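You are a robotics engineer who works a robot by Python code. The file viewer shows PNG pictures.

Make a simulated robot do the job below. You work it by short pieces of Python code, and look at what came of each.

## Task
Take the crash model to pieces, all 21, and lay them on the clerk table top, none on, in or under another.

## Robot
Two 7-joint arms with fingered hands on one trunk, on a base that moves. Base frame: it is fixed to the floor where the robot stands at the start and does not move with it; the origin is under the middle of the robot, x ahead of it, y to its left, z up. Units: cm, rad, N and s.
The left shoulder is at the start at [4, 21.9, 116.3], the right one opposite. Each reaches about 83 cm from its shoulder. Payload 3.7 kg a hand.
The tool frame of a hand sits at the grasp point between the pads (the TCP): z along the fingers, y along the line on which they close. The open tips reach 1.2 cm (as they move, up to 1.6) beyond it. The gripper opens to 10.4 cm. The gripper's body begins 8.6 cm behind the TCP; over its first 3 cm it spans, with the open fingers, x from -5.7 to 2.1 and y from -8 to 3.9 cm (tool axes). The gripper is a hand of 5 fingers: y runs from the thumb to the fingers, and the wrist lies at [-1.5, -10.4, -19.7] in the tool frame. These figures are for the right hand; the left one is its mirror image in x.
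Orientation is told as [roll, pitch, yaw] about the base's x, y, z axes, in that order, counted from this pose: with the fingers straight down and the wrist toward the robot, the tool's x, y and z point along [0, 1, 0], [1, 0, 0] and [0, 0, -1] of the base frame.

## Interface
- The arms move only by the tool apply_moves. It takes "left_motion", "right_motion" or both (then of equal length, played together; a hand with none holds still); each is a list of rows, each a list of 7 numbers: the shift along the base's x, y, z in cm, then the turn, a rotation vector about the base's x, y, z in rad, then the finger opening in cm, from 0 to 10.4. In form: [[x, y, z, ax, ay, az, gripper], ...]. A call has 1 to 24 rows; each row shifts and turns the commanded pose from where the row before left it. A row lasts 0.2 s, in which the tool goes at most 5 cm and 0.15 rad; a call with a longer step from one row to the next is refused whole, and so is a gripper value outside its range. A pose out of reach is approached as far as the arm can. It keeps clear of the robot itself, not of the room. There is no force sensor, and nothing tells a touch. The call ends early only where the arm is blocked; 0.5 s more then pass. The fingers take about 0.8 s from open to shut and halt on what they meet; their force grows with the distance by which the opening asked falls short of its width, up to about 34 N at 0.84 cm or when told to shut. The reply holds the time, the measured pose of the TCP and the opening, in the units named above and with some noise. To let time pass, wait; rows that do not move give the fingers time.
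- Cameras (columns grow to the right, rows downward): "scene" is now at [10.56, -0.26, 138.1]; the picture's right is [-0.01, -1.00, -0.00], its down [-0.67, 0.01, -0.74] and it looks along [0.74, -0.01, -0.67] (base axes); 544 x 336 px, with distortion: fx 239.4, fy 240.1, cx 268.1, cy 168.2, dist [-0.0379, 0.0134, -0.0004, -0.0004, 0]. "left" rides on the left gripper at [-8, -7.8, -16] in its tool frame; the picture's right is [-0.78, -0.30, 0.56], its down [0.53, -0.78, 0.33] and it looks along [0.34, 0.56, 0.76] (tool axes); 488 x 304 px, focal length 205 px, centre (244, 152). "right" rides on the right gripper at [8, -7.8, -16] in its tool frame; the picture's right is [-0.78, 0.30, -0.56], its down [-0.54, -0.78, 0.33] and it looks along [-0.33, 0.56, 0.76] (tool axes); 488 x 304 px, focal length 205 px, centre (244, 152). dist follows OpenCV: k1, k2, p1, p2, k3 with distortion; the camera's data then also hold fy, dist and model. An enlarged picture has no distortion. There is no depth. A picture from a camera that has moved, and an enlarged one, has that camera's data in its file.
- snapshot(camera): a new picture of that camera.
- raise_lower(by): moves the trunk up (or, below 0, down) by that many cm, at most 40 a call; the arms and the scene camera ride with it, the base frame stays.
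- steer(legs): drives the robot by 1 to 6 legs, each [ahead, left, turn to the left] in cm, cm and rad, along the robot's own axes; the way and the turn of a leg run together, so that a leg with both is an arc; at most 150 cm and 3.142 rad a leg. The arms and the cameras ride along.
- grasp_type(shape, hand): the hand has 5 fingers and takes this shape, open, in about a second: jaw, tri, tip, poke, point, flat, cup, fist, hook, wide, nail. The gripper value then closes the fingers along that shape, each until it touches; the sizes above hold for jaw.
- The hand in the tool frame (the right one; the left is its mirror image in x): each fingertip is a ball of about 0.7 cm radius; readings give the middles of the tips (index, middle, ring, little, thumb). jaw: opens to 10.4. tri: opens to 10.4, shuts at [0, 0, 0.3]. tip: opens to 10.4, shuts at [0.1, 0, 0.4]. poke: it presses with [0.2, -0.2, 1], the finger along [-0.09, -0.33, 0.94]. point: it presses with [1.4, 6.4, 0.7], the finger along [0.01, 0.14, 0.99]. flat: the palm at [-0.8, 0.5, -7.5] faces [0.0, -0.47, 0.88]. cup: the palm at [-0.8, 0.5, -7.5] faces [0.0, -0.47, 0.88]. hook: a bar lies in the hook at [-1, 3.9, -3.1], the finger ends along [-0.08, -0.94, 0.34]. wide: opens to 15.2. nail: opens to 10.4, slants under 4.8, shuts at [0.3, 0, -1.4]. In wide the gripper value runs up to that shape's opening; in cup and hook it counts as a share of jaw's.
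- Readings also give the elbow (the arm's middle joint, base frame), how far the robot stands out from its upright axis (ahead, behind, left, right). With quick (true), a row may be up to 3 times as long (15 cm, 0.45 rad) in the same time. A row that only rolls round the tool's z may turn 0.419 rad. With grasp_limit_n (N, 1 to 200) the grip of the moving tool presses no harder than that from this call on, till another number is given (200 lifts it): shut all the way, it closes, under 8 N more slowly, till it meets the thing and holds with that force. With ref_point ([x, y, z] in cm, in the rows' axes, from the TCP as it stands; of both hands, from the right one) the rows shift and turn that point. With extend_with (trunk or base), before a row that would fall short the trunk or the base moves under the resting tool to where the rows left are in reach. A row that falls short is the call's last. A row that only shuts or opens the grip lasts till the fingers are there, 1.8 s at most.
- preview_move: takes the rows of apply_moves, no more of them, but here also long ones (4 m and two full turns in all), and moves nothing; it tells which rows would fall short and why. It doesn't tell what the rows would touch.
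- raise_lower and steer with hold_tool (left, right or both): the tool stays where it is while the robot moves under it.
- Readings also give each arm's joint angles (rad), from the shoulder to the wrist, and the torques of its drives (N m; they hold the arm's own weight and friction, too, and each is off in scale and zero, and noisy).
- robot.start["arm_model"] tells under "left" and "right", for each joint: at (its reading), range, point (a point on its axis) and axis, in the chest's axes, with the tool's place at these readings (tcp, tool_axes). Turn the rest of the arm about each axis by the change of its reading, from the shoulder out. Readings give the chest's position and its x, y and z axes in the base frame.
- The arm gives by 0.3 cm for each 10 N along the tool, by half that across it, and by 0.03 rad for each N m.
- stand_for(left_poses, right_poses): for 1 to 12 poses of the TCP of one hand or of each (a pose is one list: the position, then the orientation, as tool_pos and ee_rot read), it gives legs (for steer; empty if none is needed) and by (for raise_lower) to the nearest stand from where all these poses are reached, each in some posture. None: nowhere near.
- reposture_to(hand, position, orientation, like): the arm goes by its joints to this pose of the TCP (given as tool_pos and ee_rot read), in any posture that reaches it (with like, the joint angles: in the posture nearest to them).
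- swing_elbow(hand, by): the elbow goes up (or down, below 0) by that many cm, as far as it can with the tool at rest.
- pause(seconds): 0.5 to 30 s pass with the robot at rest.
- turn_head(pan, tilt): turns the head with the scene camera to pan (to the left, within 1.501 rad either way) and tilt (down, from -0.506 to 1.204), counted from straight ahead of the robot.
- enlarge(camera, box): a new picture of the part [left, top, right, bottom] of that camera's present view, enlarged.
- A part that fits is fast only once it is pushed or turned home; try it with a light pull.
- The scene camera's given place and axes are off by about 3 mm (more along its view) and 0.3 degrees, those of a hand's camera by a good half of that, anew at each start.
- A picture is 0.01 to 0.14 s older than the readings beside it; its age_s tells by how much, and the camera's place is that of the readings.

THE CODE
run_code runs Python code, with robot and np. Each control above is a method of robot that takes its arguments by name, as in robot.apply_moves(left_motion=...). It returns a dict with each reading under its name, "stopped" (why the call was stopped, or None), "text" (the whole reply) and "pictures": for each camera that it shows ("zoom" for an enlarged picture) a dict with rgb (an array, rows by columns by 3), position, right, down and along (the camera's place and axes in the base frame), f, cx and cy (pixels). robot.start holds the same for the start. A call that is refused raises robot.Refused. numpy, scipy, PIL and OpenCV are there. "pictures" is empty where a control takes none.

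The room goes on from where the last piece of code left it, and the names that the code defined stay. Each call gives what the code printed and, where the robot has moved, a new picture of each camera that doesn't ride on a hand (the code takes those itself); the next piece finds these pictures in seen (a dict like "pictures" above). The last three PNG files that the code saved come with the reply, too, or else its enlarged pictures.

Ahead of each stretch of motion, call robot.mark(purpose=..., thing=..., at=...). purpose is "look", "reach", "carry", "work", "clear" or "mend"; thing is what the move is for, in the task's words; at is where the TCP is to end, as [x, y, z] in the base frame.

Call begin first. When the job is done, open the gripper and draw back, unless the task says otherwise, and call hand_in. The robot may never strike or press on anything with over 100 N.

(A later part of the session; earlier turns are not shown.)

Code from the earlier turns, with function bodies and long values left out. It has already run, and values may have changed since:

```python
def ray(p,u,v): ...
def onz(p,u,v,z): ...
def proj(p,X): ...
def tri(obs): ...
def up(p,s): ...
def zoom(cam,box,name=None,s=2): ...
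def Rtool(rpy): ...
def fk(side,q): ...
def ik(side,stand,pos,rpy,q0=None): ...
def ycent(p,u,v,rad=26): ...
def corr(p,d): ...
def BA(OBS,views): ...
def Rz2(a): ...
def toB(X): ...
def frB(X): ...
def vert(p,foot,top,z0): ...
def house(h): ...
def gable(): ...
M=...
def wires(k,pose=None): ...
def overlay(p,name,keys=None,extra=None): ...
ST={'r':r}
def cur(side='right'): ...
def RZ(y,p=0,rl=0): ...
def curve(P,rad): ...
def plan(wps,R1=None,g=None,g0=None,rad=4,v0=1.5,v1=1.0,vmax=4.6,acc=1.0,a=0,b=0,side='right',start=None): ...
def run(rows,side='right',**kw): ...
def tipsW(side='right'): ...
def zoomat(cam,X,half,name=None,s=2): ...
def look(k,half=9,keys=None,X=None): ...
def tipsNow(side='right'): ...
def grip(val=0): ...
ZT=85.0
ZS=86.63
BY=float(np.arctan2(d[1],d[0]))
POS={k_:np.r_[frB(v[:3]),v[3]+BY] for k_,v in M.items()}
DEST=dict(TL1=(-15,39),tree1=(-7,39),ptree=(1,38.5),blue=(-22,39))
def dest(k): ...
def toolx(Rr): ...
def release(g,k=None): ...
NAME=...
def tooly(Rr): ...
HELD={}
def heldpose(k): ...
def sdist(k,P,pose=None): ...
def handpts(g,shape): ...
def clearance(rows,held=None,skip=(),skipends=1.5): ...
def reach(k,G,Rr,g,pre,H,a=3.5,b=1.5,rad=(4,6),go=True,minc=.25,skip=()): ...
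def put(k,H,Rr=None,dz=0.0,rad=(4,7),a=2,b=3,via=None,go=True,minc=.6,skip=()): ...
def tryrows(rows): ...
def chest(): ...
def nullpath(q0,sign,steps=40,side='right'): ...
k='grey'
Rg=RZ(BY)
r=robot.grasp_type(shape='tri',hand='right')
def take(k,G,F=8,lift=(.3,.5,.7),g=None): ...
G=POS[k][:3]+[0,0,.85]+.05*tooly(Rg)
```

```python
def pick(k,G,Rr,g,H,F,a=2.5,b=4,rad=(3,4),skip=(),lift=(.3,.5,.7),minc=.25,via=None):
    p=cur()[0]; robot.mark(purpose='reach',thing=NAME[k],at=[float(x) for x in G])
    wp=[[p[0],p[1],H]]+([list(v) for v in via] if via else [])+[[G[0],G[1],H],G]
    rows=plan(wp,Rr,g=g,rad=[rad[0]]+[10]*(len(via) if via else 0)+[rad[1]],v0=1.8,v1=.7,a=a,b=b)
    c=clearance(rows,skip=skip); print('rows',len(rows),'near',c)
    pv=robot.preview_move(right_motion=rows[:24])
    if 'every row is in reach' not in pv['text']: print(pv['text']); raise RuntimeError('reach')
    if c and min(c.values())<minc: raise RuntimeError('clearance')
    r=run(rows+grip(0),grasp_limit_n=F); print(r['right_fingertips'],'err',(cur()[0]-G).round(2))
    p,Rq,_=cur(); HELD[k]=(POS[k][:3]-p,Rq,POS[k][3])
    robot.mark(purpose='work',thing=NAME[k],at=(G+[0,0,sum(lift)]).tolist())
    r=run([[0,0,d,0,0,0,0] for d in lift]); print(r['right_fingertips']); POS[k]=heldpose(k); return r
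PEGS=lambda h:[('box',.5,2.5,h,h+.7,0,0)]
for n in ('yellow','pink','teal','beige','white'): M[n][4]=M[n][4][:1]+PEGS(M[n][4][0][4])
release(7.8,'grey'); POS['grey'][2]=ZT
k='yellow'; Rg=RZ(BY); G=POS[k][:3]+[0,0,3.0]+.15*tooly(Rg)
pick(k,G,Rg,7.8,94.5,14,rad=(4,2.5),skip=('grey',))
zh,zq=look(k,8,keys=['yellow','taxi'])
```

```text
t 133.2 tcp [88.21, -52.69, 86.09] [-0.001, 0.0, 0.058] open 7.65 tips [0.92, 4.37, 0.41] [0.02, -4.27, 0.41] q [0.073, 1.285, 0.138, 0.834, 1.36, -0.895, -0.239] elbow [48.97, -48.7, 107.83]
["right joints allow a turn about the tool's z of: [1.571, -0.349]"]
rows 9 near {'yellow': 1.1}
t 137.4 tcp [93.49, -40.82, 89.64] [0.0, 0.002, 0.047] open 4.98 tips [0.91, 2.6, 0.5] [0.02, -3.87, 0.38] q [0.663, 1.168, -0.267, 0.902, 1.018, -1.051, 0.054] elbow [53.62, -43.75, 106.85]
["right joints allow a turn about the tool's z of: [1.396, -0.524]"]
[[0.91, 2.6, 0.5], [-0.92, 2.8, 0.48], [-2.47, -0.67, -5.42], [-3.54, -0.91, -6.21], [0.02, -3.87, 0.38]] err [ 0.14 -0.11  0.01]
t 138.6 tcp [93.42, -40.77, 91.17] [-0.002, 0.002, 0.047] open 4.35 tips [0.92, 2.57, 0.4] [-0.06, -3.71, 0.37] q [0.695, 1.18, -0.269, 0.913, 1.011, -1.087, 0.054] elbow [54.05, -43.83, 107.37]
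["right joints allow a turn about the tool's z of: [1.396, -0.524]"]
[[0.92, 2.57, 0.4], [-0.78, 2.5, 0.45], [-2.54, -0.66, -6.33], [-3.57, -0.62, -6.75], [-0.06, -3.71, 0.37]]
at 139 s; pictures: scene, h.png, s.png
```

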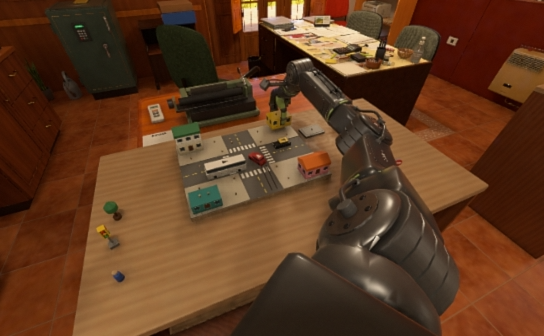

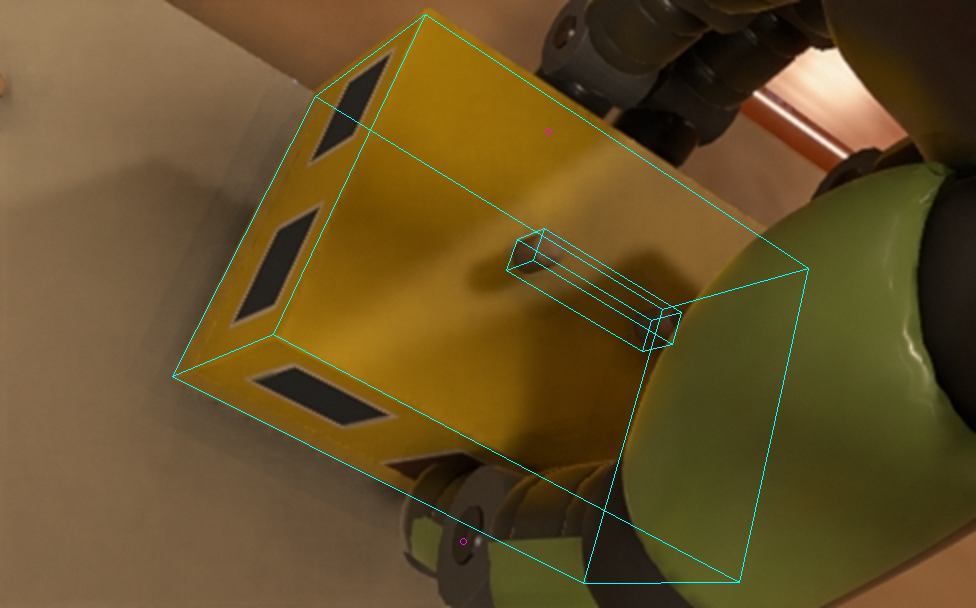

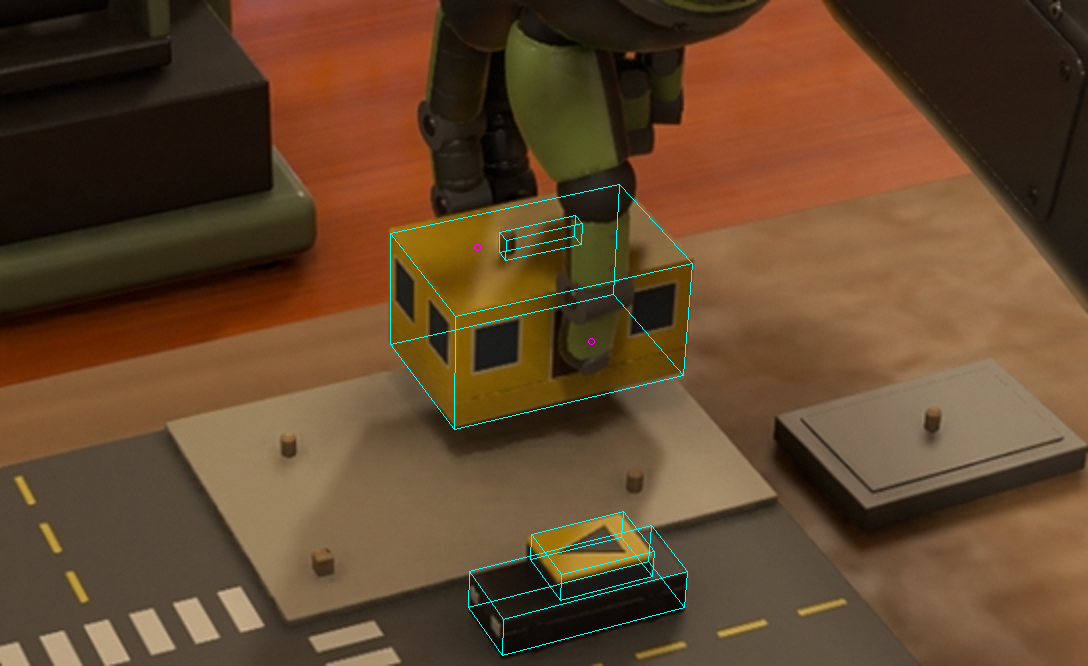

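```python
gap=put('yellow',94,RZ(BY),dz=0.0,rad=(2,4))
zh=zoomat('right',cur()[0]-[0,0,2],8); overlay(zh,'p.png',['yellow'])
assert abs(gap)<.3
release(7.6,'yellow'); POS['yellow'][2]=ZT
k='oroof'; Rg=RZ(BY); G=POS[k][:3]+[0,0,.8]+.2*tooly(Rg)
reach(k,G,Rg,8.2,3.8,95.5,rad=(3,1),skip=('yellow',),a=2,b=1)
print(G)
zh,zq=look(k,8,keys=['oroof','pink'])
```

```text
rows 9 near {}
t 141.8 tcp [78.87, -53.33, 88.04] [0.003, -0.002, 0.049] open 4.33 tips [0.92, 2.57, 0.4] [0.09, -3.73, 0.28] q [0.567, 1.887, -1.309, 1.361, 2.218, -0.323, -0.209] elbow [43.6, -52.68, 123.53]
["right joints allow a turn about the tool's z of: [0.0, -1.047]"]
yellow bottom over table 0.03
t 143.3 tcp [78.87, -53.29, 88.06] [0.003, -0.002, 0.049] open 7.5 tips [0.93, 4.49, 0.39] [-0.02, -4.59, 0.25] q [0.564, 1.887, -1.304, 1.36, 2.215, -0.325, -0.206] elbow [43.6, -52.68, 123.53]
["right joints allow a turn about the tool's z of: [0.0, -1.047]"]
rows 8 near {'oroof': 1.9}
t 145.4 tcp [68.45, -42.08, 94.22] [0.003, -0.002, 0.049] open 7.99 tips [0.83, 4.83, 0.39] [0.0, -4.95, 0.32] q [-0.068, 2.443, -1.101, 2.087, 2.192, 0.215, 0.279] elbow [43.99, -41.97, 139.66]
["right joints allow a turn about the tool's z of: [0.175, -0.175]"]
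[ 68.294 -42.075  90.63 ]
at 145 s; pictures: scene, p.png, h.png, s.png
```

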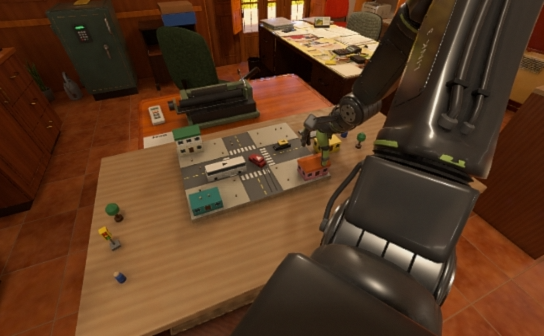

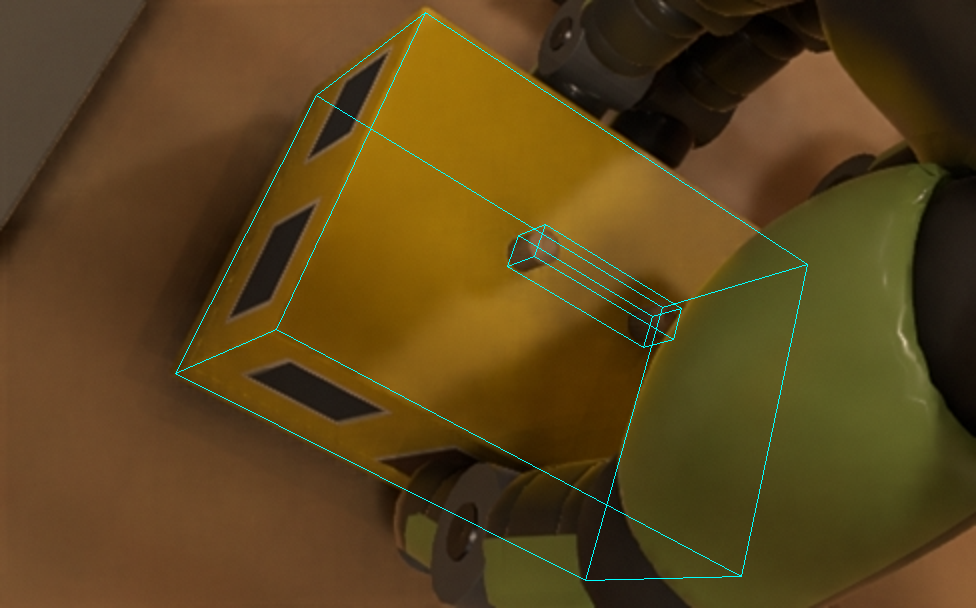

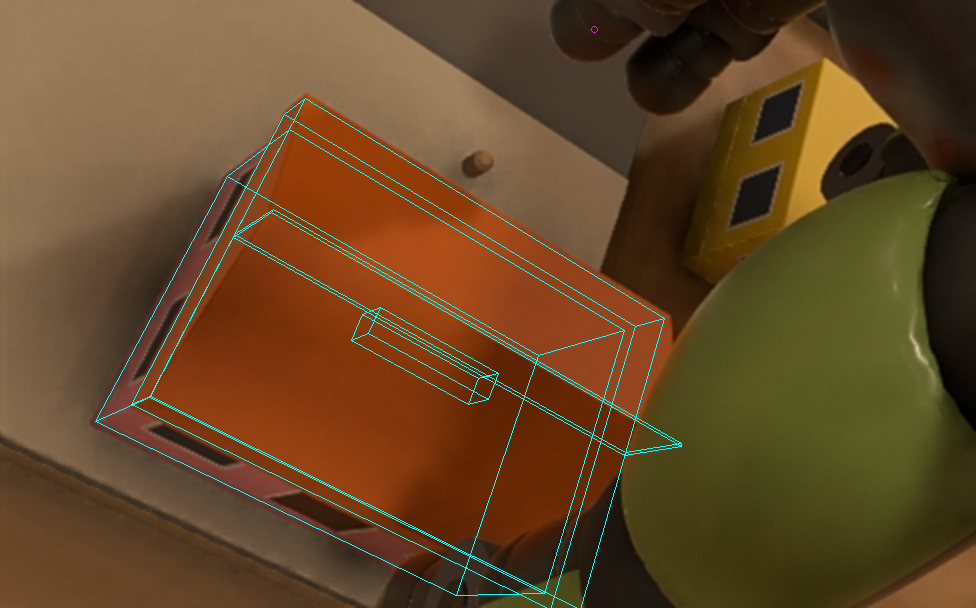

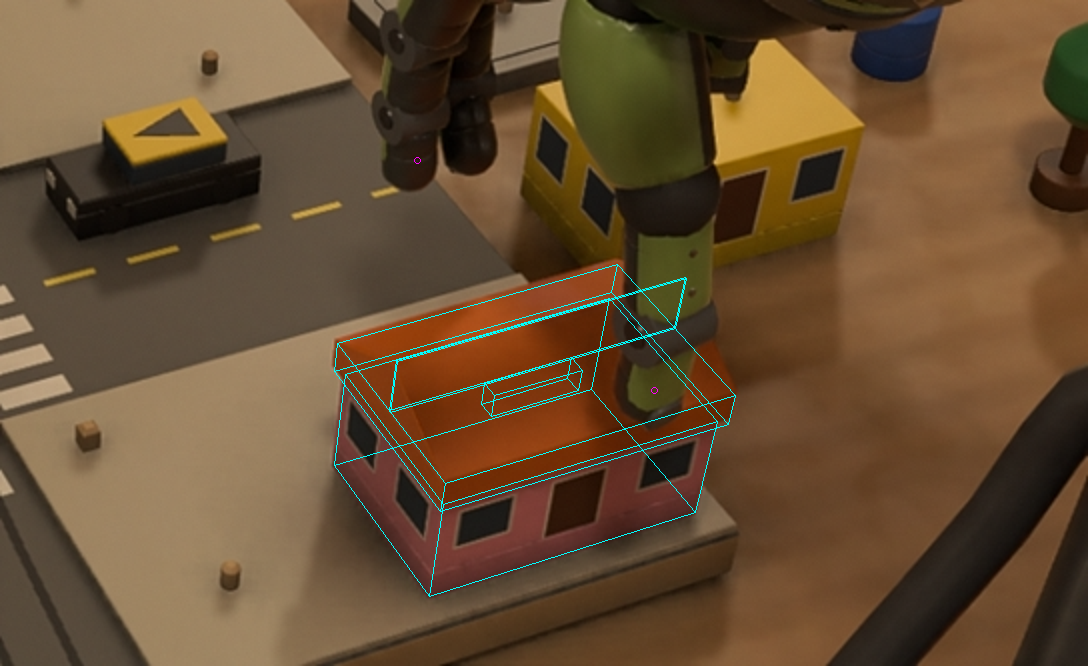

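```python
q=ST['r']['right_joint angles']
for sgn in (-1,1):
    print(sgn)
    for q_,el in nullpath(q,sgn,30)[::3]: print(q_.round(2),el.round(1))
def seq(pts):
    p,Rr,_=cur(); rows=[]
    for X,yw in pts:
        Rn=RZ(yw); rows.append([*map(float,np.array(X)-p),*map(float,(Rn*Rr.inv()).as_rotvec()),7.]); p=np.array(X,float); Rr=Rn
    return robot.preview_move(right_motion=rows)['text'].split('\n')[0]
B=lambda x,y,z: frB([x,y,z])
s1=[(G,BY),(G+[0,0,3],BY),(B(-12,-28,92),BY),(B(-12,-28,86.1),BY),(B(-12,-28,93),BY),(B(-12.5,-16.3,93),BY),(B(-12.5,-16.3,89),BY),(B(-12.5,-16.3,92),BY),(B(-21.5,-28,92),BY),(B(-21.5,-28,87.5),BY),(B(-21.5,-28,94),BY),(B(2.7,-13,94),BY),(B(2.7,-13,87.6),BY)]
print(seq(s1))
```

```text
-1
[-0.03  2.43 -1.1   2.09  2.28  0.19  0.17] [ 43.2 -42.7 139.4]
[ 0.05  2.4  -1.11  2.09  2.57  0.14 -0.16] [ 42.1 -44.3 138.8]
[ 0.1   2.38 -1.12  2.09  2.87  0.12 -0.49] [ 41.4 -45.3 138.3]
[ 0.15  2.36 -1.13  2.09  3.18  0.12 -0.82] [ 40.9 -46.1 137.8]
[ 0.2   2.35 -1.14  2.09  3.48  0.12 -1.14] [ 40.3 -46.9 137.3]
[ 0.26  2.33 -1.15  2.09  3.78  0.15 -1.47] [ 39.6 -47.9 136.6]
[ 0.36  2.3  -1.17  2.09  4.07  0.21 -1.8 ] [ 38.4 -49.5 135.4]
[ 0.57  2.25 -1.24  2.09  4.27  0.34 -2.1 ] [ 36.5 -52.1 132.5]
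[ 0.88  2.19 -1.36  2.09  4.35  0.54 -2.29] [ 34.2 -54.9 127.6]
[ 1.23  2.17 -1.51  2.09  4.34  0.74 -2.42] [ 32.5 -56.6 122.1]
1
[-0.12  2.46 -1.1   2.09  2.11  0.25  0.39] [ 44.5 -40.9 139.9]
[-0.34  2.55 -1.1   2.09  1.95  0.45  0.67] [ 47.8 -35.8 140.3]
[-0.62  2.67 -1.14  2.09  1.94  0.72  0.86] [ 52.  -29.1 138.5]
[-0.9   2.78 -1.21  2.09  1.99  1.    1.01] [ 55.7 -22.8 134. ]
[-1.19  2.87 -1.31  2.09  2.08  1.27  1.16] [ 58.2 -18.  127.4]
[-1.47  2.92 -1.43  2.09  2.2   1.52  1.33] [ 59.2 -15.3 119.5]
[-1.74  2.94 -1.56  2.09  2.36  1.74  1.52] [ 58.7 -14.9 111.3]
[-2.01  2.93 -1.68  2.09  2.56  1.92  1.74] [ 57.  -16.6 103.9]
[-2.25  2.89 -1.78  2.09  2.79  2.03  1.99] [ 54.3 -19.8  97.9]
[-2.48  2.83 -1.87  2.09  3.04  2.09  2.26] [ 51.1 -24.1  93.6]
every row is in reach
at 145 s; pictures: scene
```

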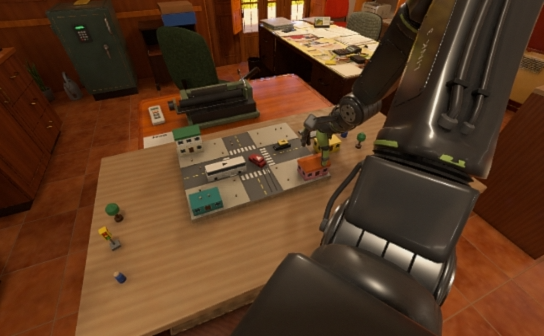

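```python
POS['oroof'][:2]+=[0.03,0.0]
G=POS[k][:3]+[0,0,.85]+.25*tooly(Rg)
take(k,G,12); POS[k]=heldpose(k)
zh,zq=look(k,8,keys=['oroof','pink'])
put('oroof',93.5,RZ(BY),dz=.3,rad=(1,4),go=False)
```

```text
near {'pink': 1.2, 'oroof': 0.9}
t 148.3 tcp [68.28, -42.2, 90.76] [0.003, -0.002, 0.049] open 5.13 tips [0.8, 2.75, 0.41] [0.04, -3.84, 0.26] q [-0.211, 2.382, -1.075, 2.072, 2.258, 0.342, 0.234] elbow [47.25, -41.47, 137.53]
["right joints allow a turn about the tool's z of: [0.349, -0.175]"]
[[0.8, 2.75, 0.41], [-0.83, 2.68, 0.36], [-2.5, -0.66, -5.68], [-3.61, -0.74, -6.31], [0.04, -3.84, 0.26]]
t 149.4 tcp [68.37, -41.97, 92.24] [0.003, -0.002, 0.049] open 4.79 tips [0.79, 2.6, 0.39] [0.06, -3.93, 0.28] q [-0.155, 2.414, -1.089, 2.082, 2.227, 0.297, 0.258] elbow [45.7, -41.42, 139.07]
["right joints allow a turn about the tool's z of: [0.349, -0.175]"]
[[0.79, 2.6, 0.39], [-0.85, 2.52, 0.37], [-2.47, -0.58, -6.55], [-3.71, -0.57, -7.06], [0.06, -3.93, 0.28]]
rows 8 near {'pink': 1.7, 'yellow': 1.3}
at 149 s; pictures: scene, h.png, s.png
```

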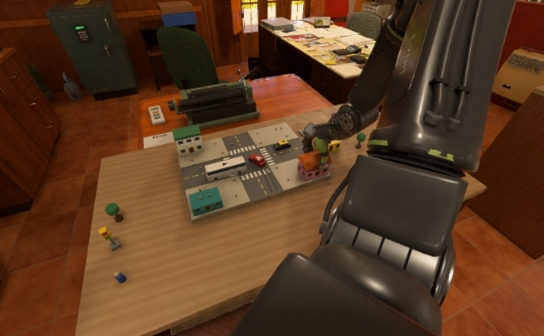

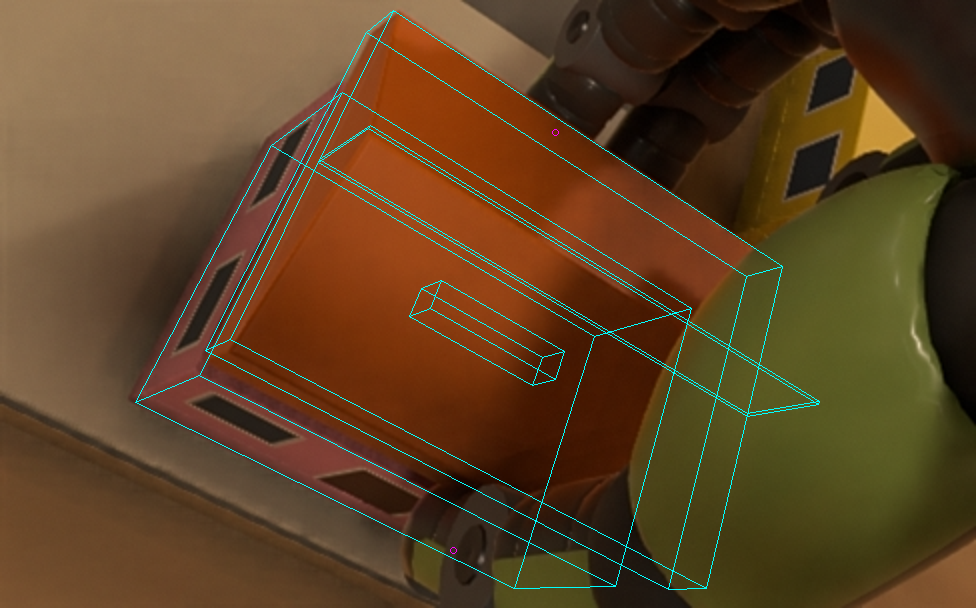

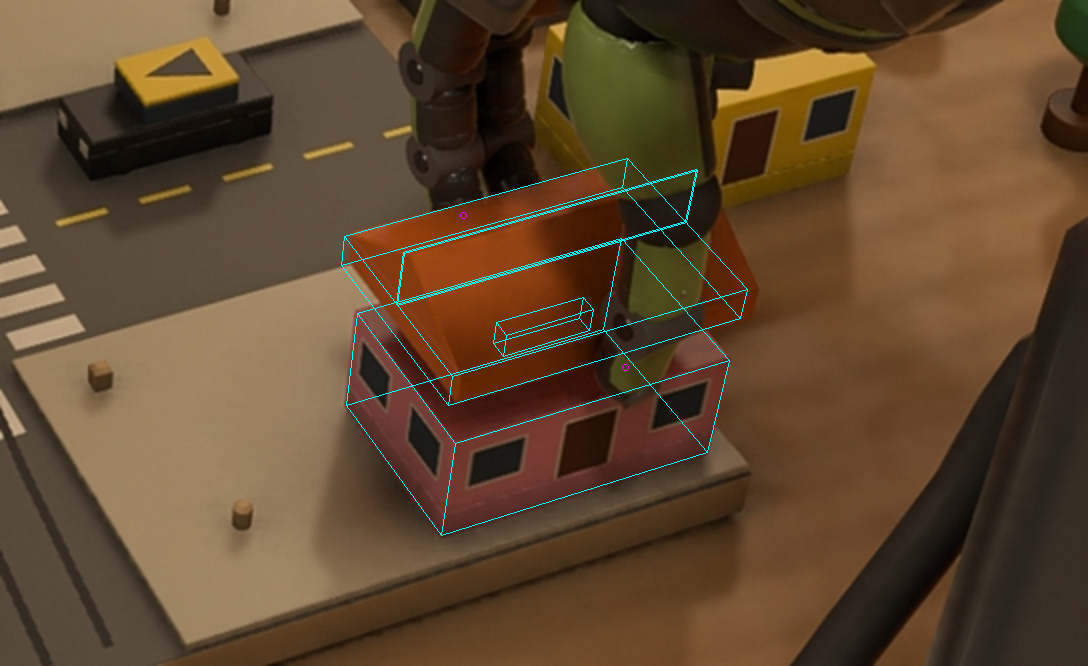

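```python
DEST.update(oroof=(-13,-28),pink=(-22.8,-28))
gap=put('oroof',93.8,RZ(BY),dz=.22,rad=(1,4))
zh=zoomat('right',cur()[0]-[0,0,1],8); overlay(zh,'p.png',['oroof'])
assert gap<.5
release(7.6,'oroof'); POS['oroof'][2]=ZT
k='pink'; Rg=RZ(BY); G=POS[k][:3]+[0,0,2.45]+.25*tooly(Rg)
pick(k,G,Rg,7.6,93.5,14,rad=(3.5,2.5),skip=('oroof',))
zh,zq=look(k,8,keys=['oroof','pink'])
put('pink',93,RZ(BY),rad=(2,3),go=False)
```

```text
rows 8 near {'pink': 1.7}
t 151.3 tcp [68.2, -54.2, 86.11] [-0.005, -0.002, 0.051] open 4.78 tips [0.79, 2.6, 0.39] [-0.13, -3.99, 0.37] q [0.813, 2.108, -1.689, 1.709, 2.0, -0.127, -0.075] elbow [36.75, -54.63, 126.52]
["right joints allow a turn about the tool's z of: [0.0, 0.0]"]
oroof bottom over table 0.18
t 152.6 tcp [68.18, -54.22, 86.22] [-0.005, 0.0, 0.051] open 7.69 tips [0.82, 4.6, 0.29] [-0.04, -4.66, 0.33] q [0.812, 2.107, -1.689, 1.71, 2.0, -0.127, -0.075] elbow [36.75, -54.63, 126.52]
["right joints allow a turn about the tool's z of: [0.0, 0.0]"]
rows 8 near {'pink': 0.8, 'yellow': 1.5}
t 156.9 tcp [68.6, -41.79, 89.03] [0.0, -0.001, 0.051] open 4.93 tips [0.78, 2.41, 0.49] [0.0, -4.22, 0.32] q [-0.286, 2.353, -1.04, 2.058, 2.307, 0.391, 0.201] elbow [48.47, -40.88, 136.51]
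["right joints allow a turn about the tool's z of: [0.349, -0.175]"]
[[0.78, 2.41, 0.49], [-0.91, 2.46, 0.39], [-2.47, -0.7, -5.6], [-3.66, -0.72, -6.1], [0.0, -4.22, 0.32]] err [ 0.26  0.28 -0.05]
t 158.0 tcp [68.41, -41.88, 90.55] [-0.001, -0.002, 0.049] open 4.28 tips [0.83, 2.23, 0.44] [0.0, -3.92, 0.3] q [-0.23, 2.384, -1.065, 2.072, 2.274, 0.349, 0.227] elbow [47.22, -40.71, 137.86]
["right joints allow a turn about the tool's z of: [0.349, -0.175]"]
[[0.83, 2.23, 0.44], [-0.92, 2.27, 0.42], [-2.46, -0.65, -6.36], [-3.6, -0.71, -6.8], [0.0, -3.92, 0.3]]
rows 8 near {}
at 158 s; pictures: scene, p.png, h.png, s.png
```

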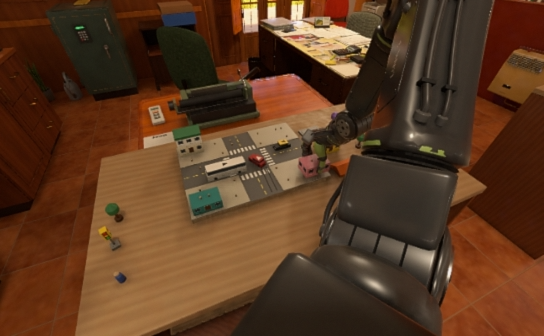

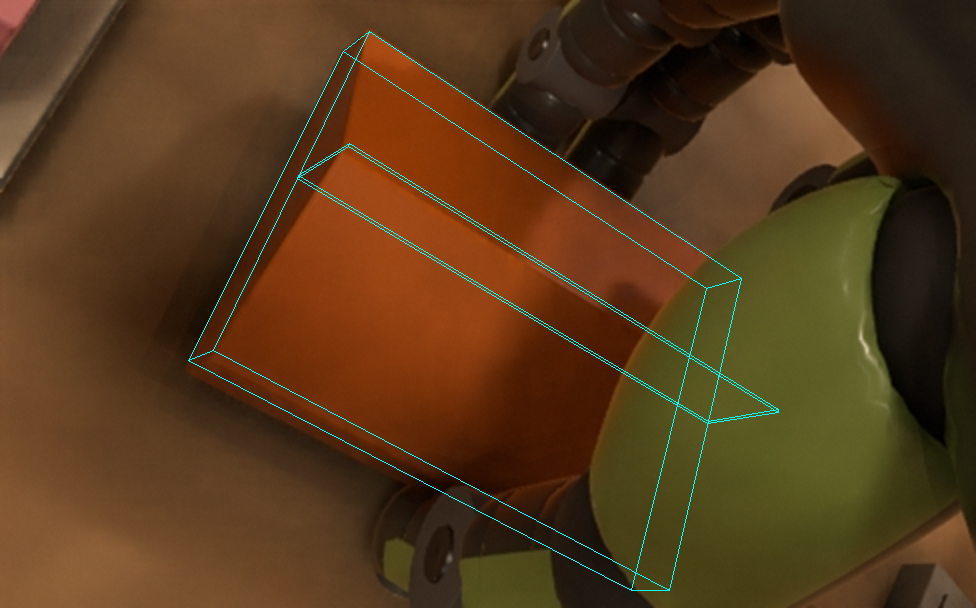

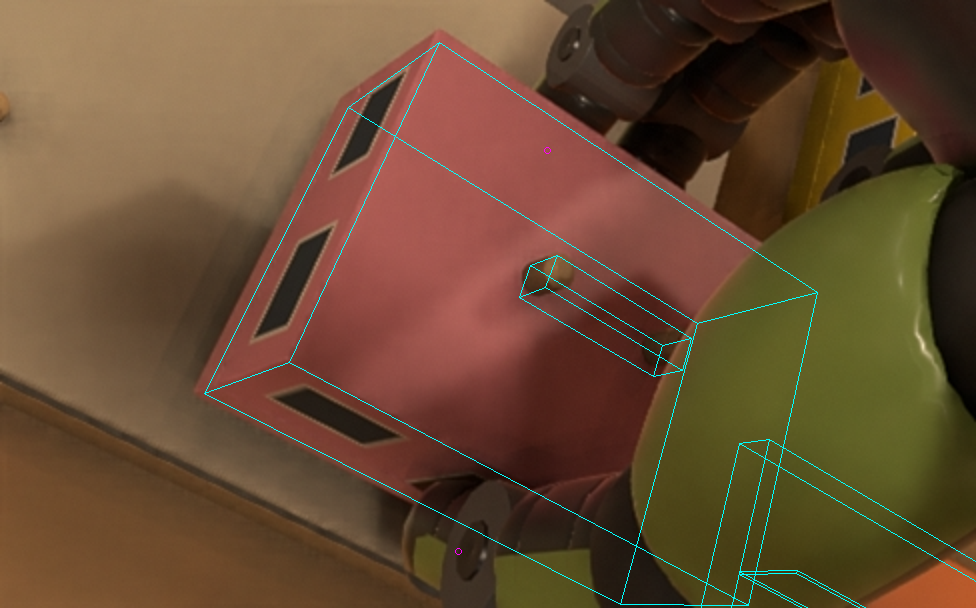

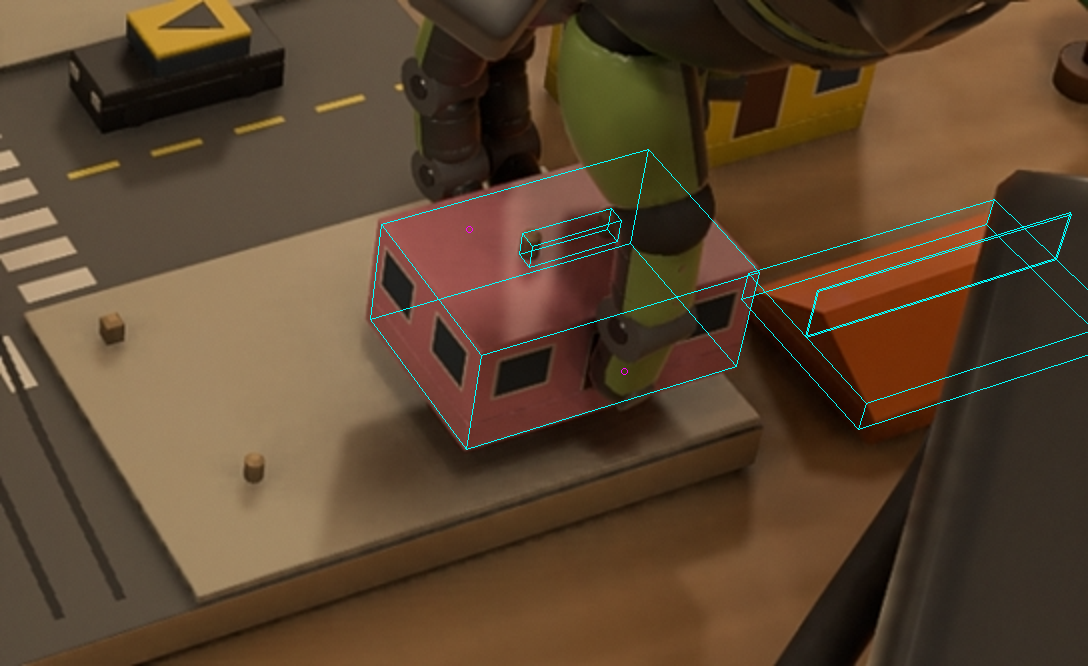

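```python
DEST['pink']=(-23,-28)
gap=put('pink',93,RZ(BY),rad=(2,3))
zh=zoomat('right',cur()[0]-[0,0,1],8); overlay(zh,'p.png',['pink'])
assert gap<.3
release(7.4,'pink'); POS['pink'][2]=ZT
for D_ in [(-21,-15),(-21,-6),(-27,-16),(-31,-27),(-21,3)]:
    print(D_,seq([(cur()[0]+[0,0,6],BY),(B(2.7,-13,93),BY),(B(2.7,-13,87.6),BY),(B(2.7,-13,91),BY),(B(*D_,91),BY),(B(*D_,86.2),BY)]))
print(seq([(cur()[0]+[0,0,6],BY),(B(2.7,-13,93),BY),(B(-1.5,-2.4,93),-1.08),(B(-1.5,-2.4,87.6),-1.08)]))
print(seq([(cur()[0]+[0,0,6],BY),(B(2.7,-13,93),BY),(B(-2.5,8,93),BY),(B(12.7,16.3,98),BY),(B(12.7,16.3,89),BY)]))
```

```text
rows 8 near {}
t 160.0 tcp [58.84, -54.13, 87.37] [0.003, 0.005, 0.052] open 4.25 tips [0.83, 2.23, 0.44] [0.0, -3.92, 0.3] q [0.435, 2.278, -1.761, 1.962, 1.552, 0.302, 0.456] elbow [37.04, -50.83, 133.93]
["right joints allow a turn about the tool's z of: [0.0, -6.283]"]
pink bottom over table -0.03
t 161.3 tcp [58.86, -54.15, 87.42] [0.003, 0.005, 0.052] open 7.45 tips [0.91, 4.45, 0.42] [0.03, -4.47, 0.31] q [0.433, 2.278, -1.759, 1.962, 1.55, 0.3, 0.459] elbow [37.04, -50.83, 133.93]
["right joints allow a turn about the tool's z of: [0.0, -6.283]"]
(-21, -15) every row is in reach
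(-21, -6) right hand would fall short: row 5 (row 5: joint 4 at its end (1 is at the shoulder); short by 0.8 cm and 0.0 rad; another posture of the arm reaches the last pose; with extend_with the robot looks for a place from which the rows are in reach)
(-27, -16) every row is in reach
(-31, -27) every row is in reach
(-21, 3) right hand would fall short: row 5, 6 (row 5: joint 4 at its end (1 is at the shoulder); short by 3.4 cm and 0.0 rad; the last pose is in reach with the trunk moved by 5.0 cm; with extend_with the robot looks for a place from which the rows are in reach)
every row is in reach
every row is in reach
at 161 s; pictures: scene, p.png
```

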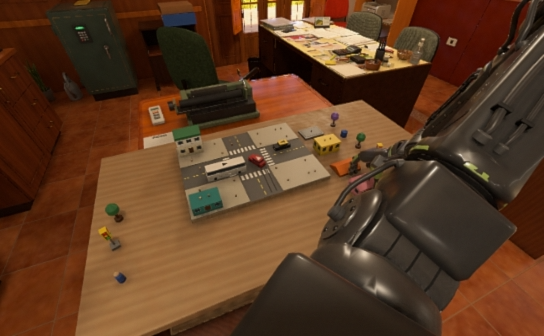

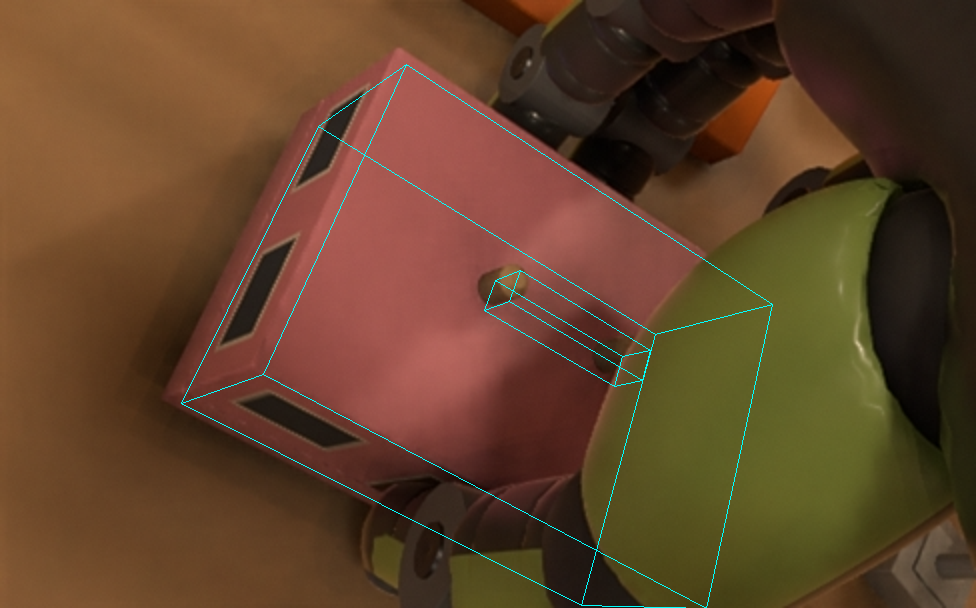

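```python
k='taxi'; Rg=RZ(BY); G=POS[k][:3]+[0,0,1.55]-.1*tooly(Rg)
pick(k,G,Rg,4.8,92.5,10,rad=(3,3),skip=('pink',),a=4,b=8)
zh,zq=look(k,7,keys=['taxi','car'])
DEST.update(taxi=(-21,-16),car=(-28.5,-17))
put('taxi',91,RZ(BY),rad=(1.5,4),go=False)
```

```text
rows 11 near {'oroof': 1.9, 'taxi': 1.0}
t 166.2 tcp [83.0, -37.99, 87.83] [0.0, -0.001, 0.052] open 1.79 tips [0.93, 1.29, 0.39] [-0.03, -2.07, 0.41] q [0.281, 1.696, -0.721, 1.55, 1.229, -0.595, 0.775] elbow [47.95, -50.79, 119.73]
["right joints allow a turn about the tool's z of: [2.443, -0.175]"]
[[0.93, 1.29, 0.39], [-0.85, 1.25, 0.45], [-2.48, -0.75, -6.01], [-3.58, -0.71, -6.68], [-0.03, -2.07, 0.41]] err [-0.04  0.09 -0.1 ]
t 167.2 tcp [82.97, -38.06, 89.42] [0.001, -0.001, 0.052] open 1.66 tips [0.93, 1.29, 0.39] [-0.03, -2.07, 0.41] q [0.293, 1.723, -0.707, 1.562, 1.267, -0.616, 0.752] elbow [47.64, -51.12, 120.74]
["right joints allow a turn about the tool's z of: [2.443, -0.175]"]
[[0.93, 1.29, 0.39], [-0.85, 1.25, 0.45], [-2.48, -0.47, -6.53], [-3.67, -0.57, -7.1], [-0.03, -2.07, 0.41]]
rows 10 near {}
at 167 s; pictures: scene, h.png, s.png
```

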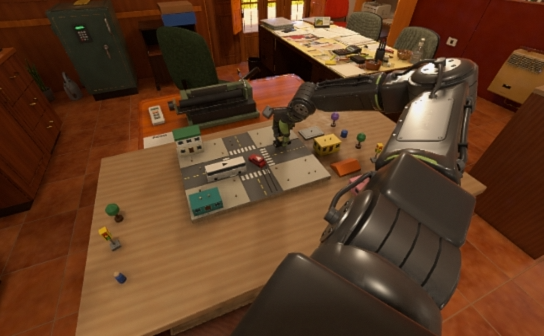

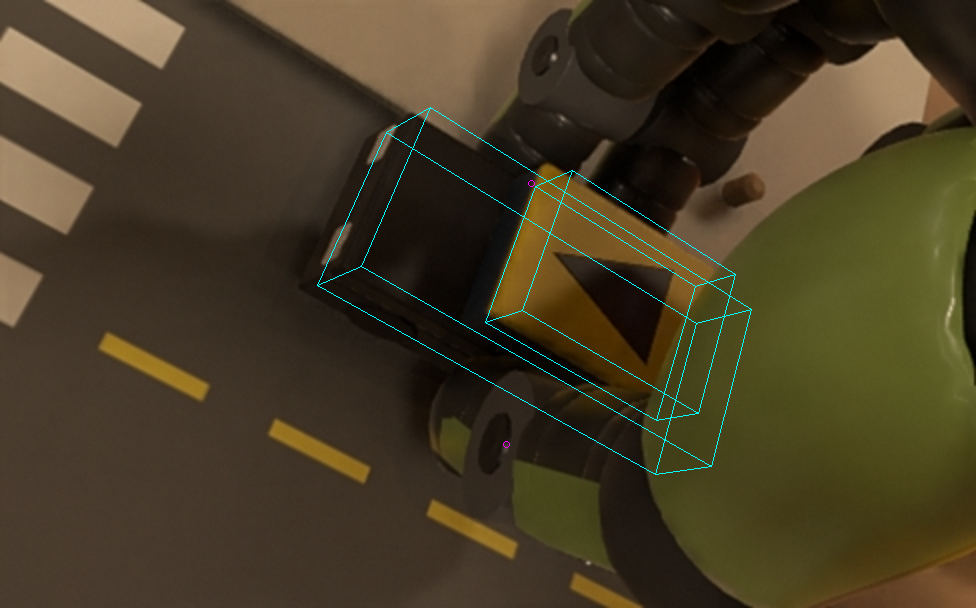

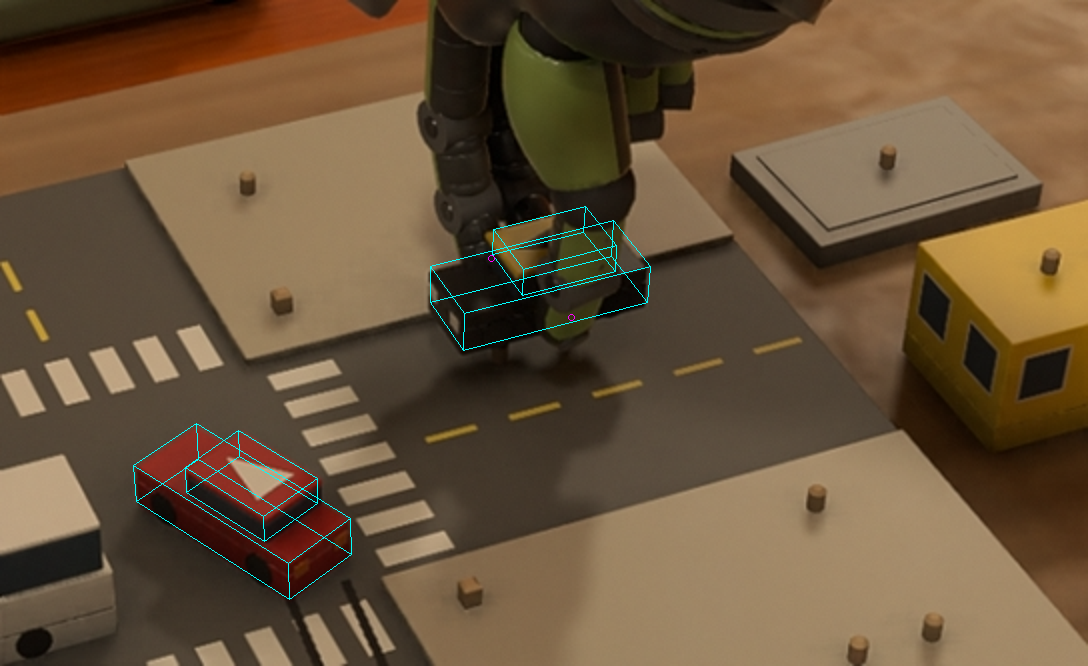

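```python
DEST['taxi']=(-21.5,-16)
gap=put('taxi',91,RZ(BY),rad=(1.5,4))
zh=zoomat('right',cur()[0]-[0,0,1],8); overlay(zh,'p.png',['taxi'])
assert gap<.3
release(4.6,'taxi'); POS['taxi'][2]=ZT
base=[(cur()[0]+[0,0,4],BY),(B(-2.5,8,94),BY),(B(-2.5,8,88.5),BY),(B(-2.5,8,95),BY)]
for D_,yw in [((-27,27),BY),((-28,27),.2),((4,38),.95)]:
    print(D_,seq(base+[(B(*D_,95),yw),(B(*D_,87),yw),(B(*D_,93),yw),(B(12.7,16.3,99),BY),(B(12.7,16.3,94),BY),(B(12.7,16.3,97),BY),(B(10,27.5,97),BY),(B(10,27.5,86.1),BY)]))
```

```text
rows 10 near {}
t 169.7 tcp [59.14, -41.83, 86.5] [0.001, -0.004, 0.048] open 1.66 tips [0.93, 1.29, 0.39] [-0.03, -2.07, 0.41] q [0.99, 2.26, -1.806, 2.299, 0.403, -0.447, 1.449] elbow [31.01, -55.39, 126.71]
["right joints allow a turn about the tool's z of: [2.094, -5.76]"]
taxi bottom over table 0.05
t 171.2 tcp [59.11, -41.88, 86.49] [0.001, -0.001, 0.051] open 4.58 tips [0.97, 3.04, 0.36] [0.11, -3.06, 0.33] q [0.99, 2.262, -1.808, 2.297, 0.403, -0.445, 1.447] elbow [31.01, -55.39, 126.71]
["right joints allow a turn about the tool's z of: [2.094, -5.76]"]
(-27, 27) every row is in reach
(-28, 27) every row is in reach
(4, 38) every row is in reach
at 171 s; pictures: scene, p.png
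```

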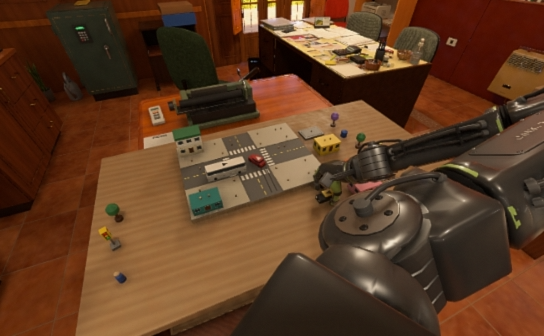

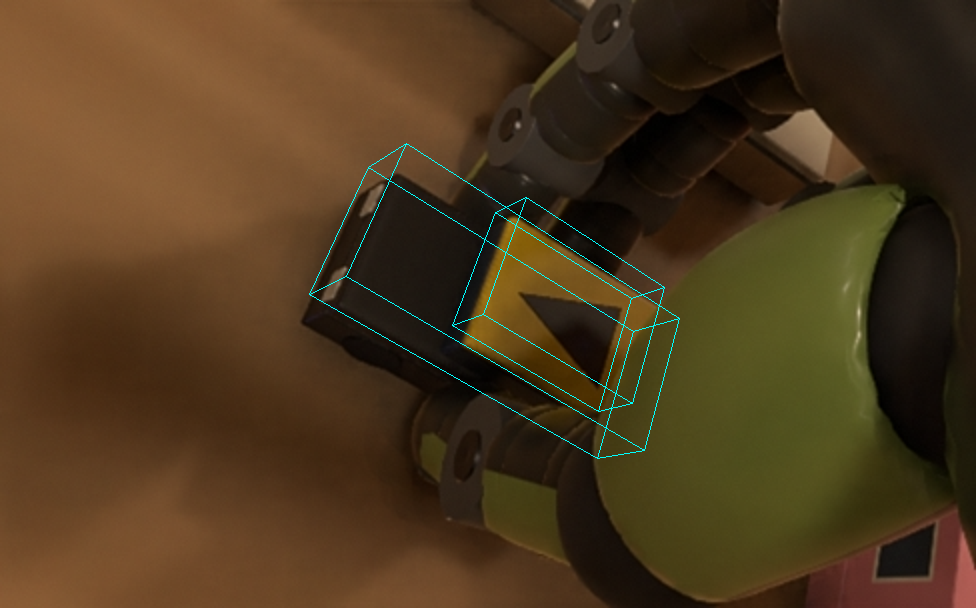

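```python
k='bus'; Rg=RZ(BY); G=POS[k][:3]+[0,0,3.3]-.1*tooly(Rg)
pick(k,G,Rg,5.4,93.5,14,rad=(3,3),skip=('taxi',),a=4,b=8)
zh,zq=look(k,9,keys=['bus','car','teal'])
DEST.update(bus=(-27.5,26.5))
put('bus',95.5,RZ(BY),rad=(3,5),go=False)
```

```text
rows 12 near {'bus': 1.1}
t 175.5 tcp [76.86, -17.3, 89.64] [0.0, -0.001, 0.051] open 2.54 tips [0.88, 1.9, 0.4] [-0.01, -2.2, 0.35] q [0.59, 1.243, -0.649, 1.93, 0.717, -1.346, 1.154] elbow [52.91, -45.37, 108.05]
["right joints allow a turn about the tool's z of: [2.094, -3.491]"]
[[0.88, 1.9, 0.4], [-0.9, 1.91, 0.36], [-2.45, -0.77, -5.75], [-3.58, -0.78, -6.31], [-0.01, -2.2, 0.35]] err [ 0.06 -0.06 -0.04]
t 176.5 tcp [76.78, -17.37, 91.25] [0.001, -0.001, 0.051] open 2.41 tips [0.88, 1.9, 0.4] [-0.03, -2.09, 0.37] q [0.616, 1.25, -0.634, 1.939, 0.745, -1.379, 1.134] elbow [52.64, -45.51, 108.53]
["right joints allow a turn about the tool's z of: [2.094, -3.491]"]
[[0.88, 1.9, 0.4], [-0.9, 1.91, 0.36], [-2.53, -0.63, -6.43], [-3.67, -0.66, -6.85], [-0.03, -2.09, 0.37]]
rows 12 near {}
at 177 s; pictures: scene, h.png, s.png
```

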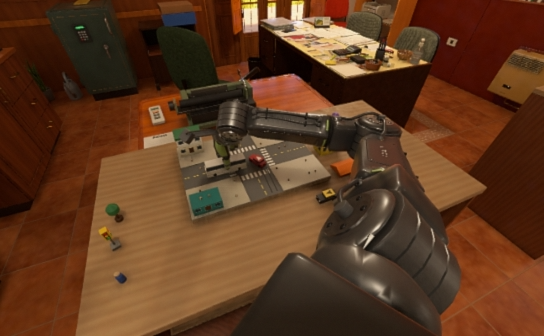

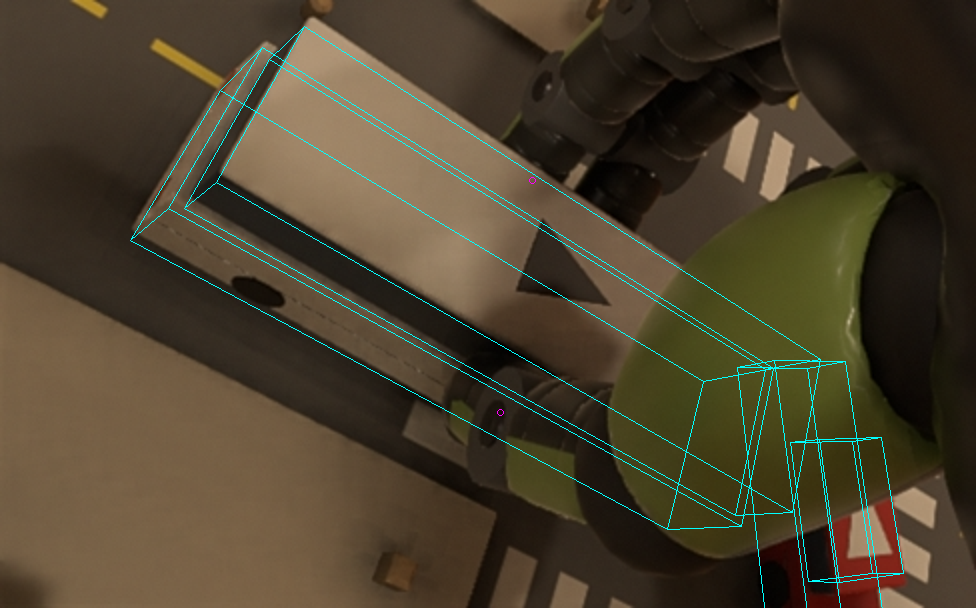

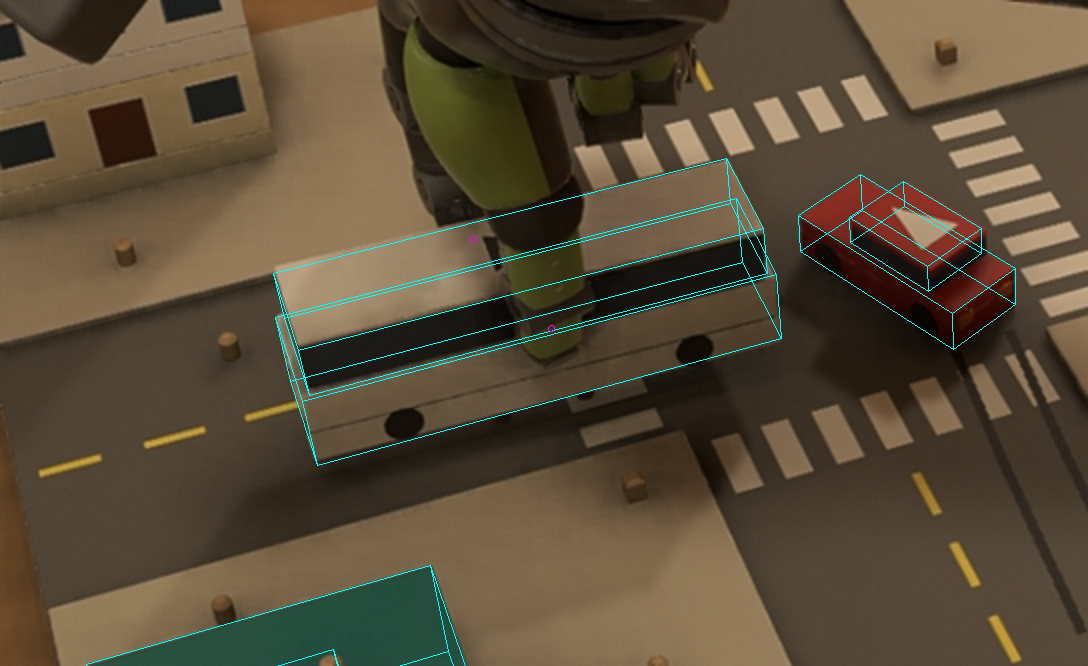

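```python
gap=put('bus',95.3,RZ(BY),rad=(3,5))
zh=zoomat('right',cur()[0]-[0,0,1],9); overlay(zh,'p.png',['bus'])
assert gap<.3
release(5.4,'bus'); POS['bus'][2]=ZT
for n in ('beige','white','groof'): POS[n][:2]=frB([12.65,16.42])
POS['white'][2]=ZS+3.59; POS['groof'][2]=ZS+3.59+3.2
M['beige'][4]=house(3.59)+PEGS(3.59)
k='groof'; Rg=RZ(BY); G=POS[k][:3]+[0,0,.85]-.1*tooly(Rg)
reach(k,G,Rg,8.2,3.8,99,rad=(7,1),skip=('bus',),a=4,b=6)
print(G)
zh,zq=look(k,9,keys=['groof','white','beige'])
```

```text
rows 12 near {}
t 180.1 tcp [50.78, -0.28, 88.14] [-0.003, 0.001, 0.048] open 2.44 tips [0.82, 1.85, 0.32] [-0.13, -2.08, 0.27] q [1.497, 0.572, -1.866, 2.358, 0.843, -1.855, 2.361] elbow [60.85, -22.49, 114.15]
["right joints allow a turn about the tool's z of: [0.698, -1.571]"]
bus bottom over table -0.12
t 181.6 tcp [50.77, -0.29, 88.17] [-0.003, 0.001, 0.048] open 5.38 tips [0.87, 3.33, 0.4] [0.02, -3.5, 0.3] q [1.497, 0.572, -1.866, 2.358, 0.843, -1.855, 2.361] elbow [60.85, -22.49, 114.15]
["right joints allow a turn about the tool's z of: [0.698, -1.571]"]
rows 14 near {'groof': 1.9}
t 185.4 tcp [91.64, -7.95, 97.93] [0.0, -0.001, 0.047] open 8.05 tips [0.95, 4.73, 0.31] [0.04, -4.95, 0.3] q [1.766, 0.833, -1.892, 1.107, 1.243, -1.054, 0.97] elbow [60.48, -30.55, 120.24]
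["right joints allow a turn about the tool's z of: [1.047, -1.222]"]
[91.503 -8.127 94.27 ]
at 185 s; pictures: scene, p.png, h.png, s.png
```

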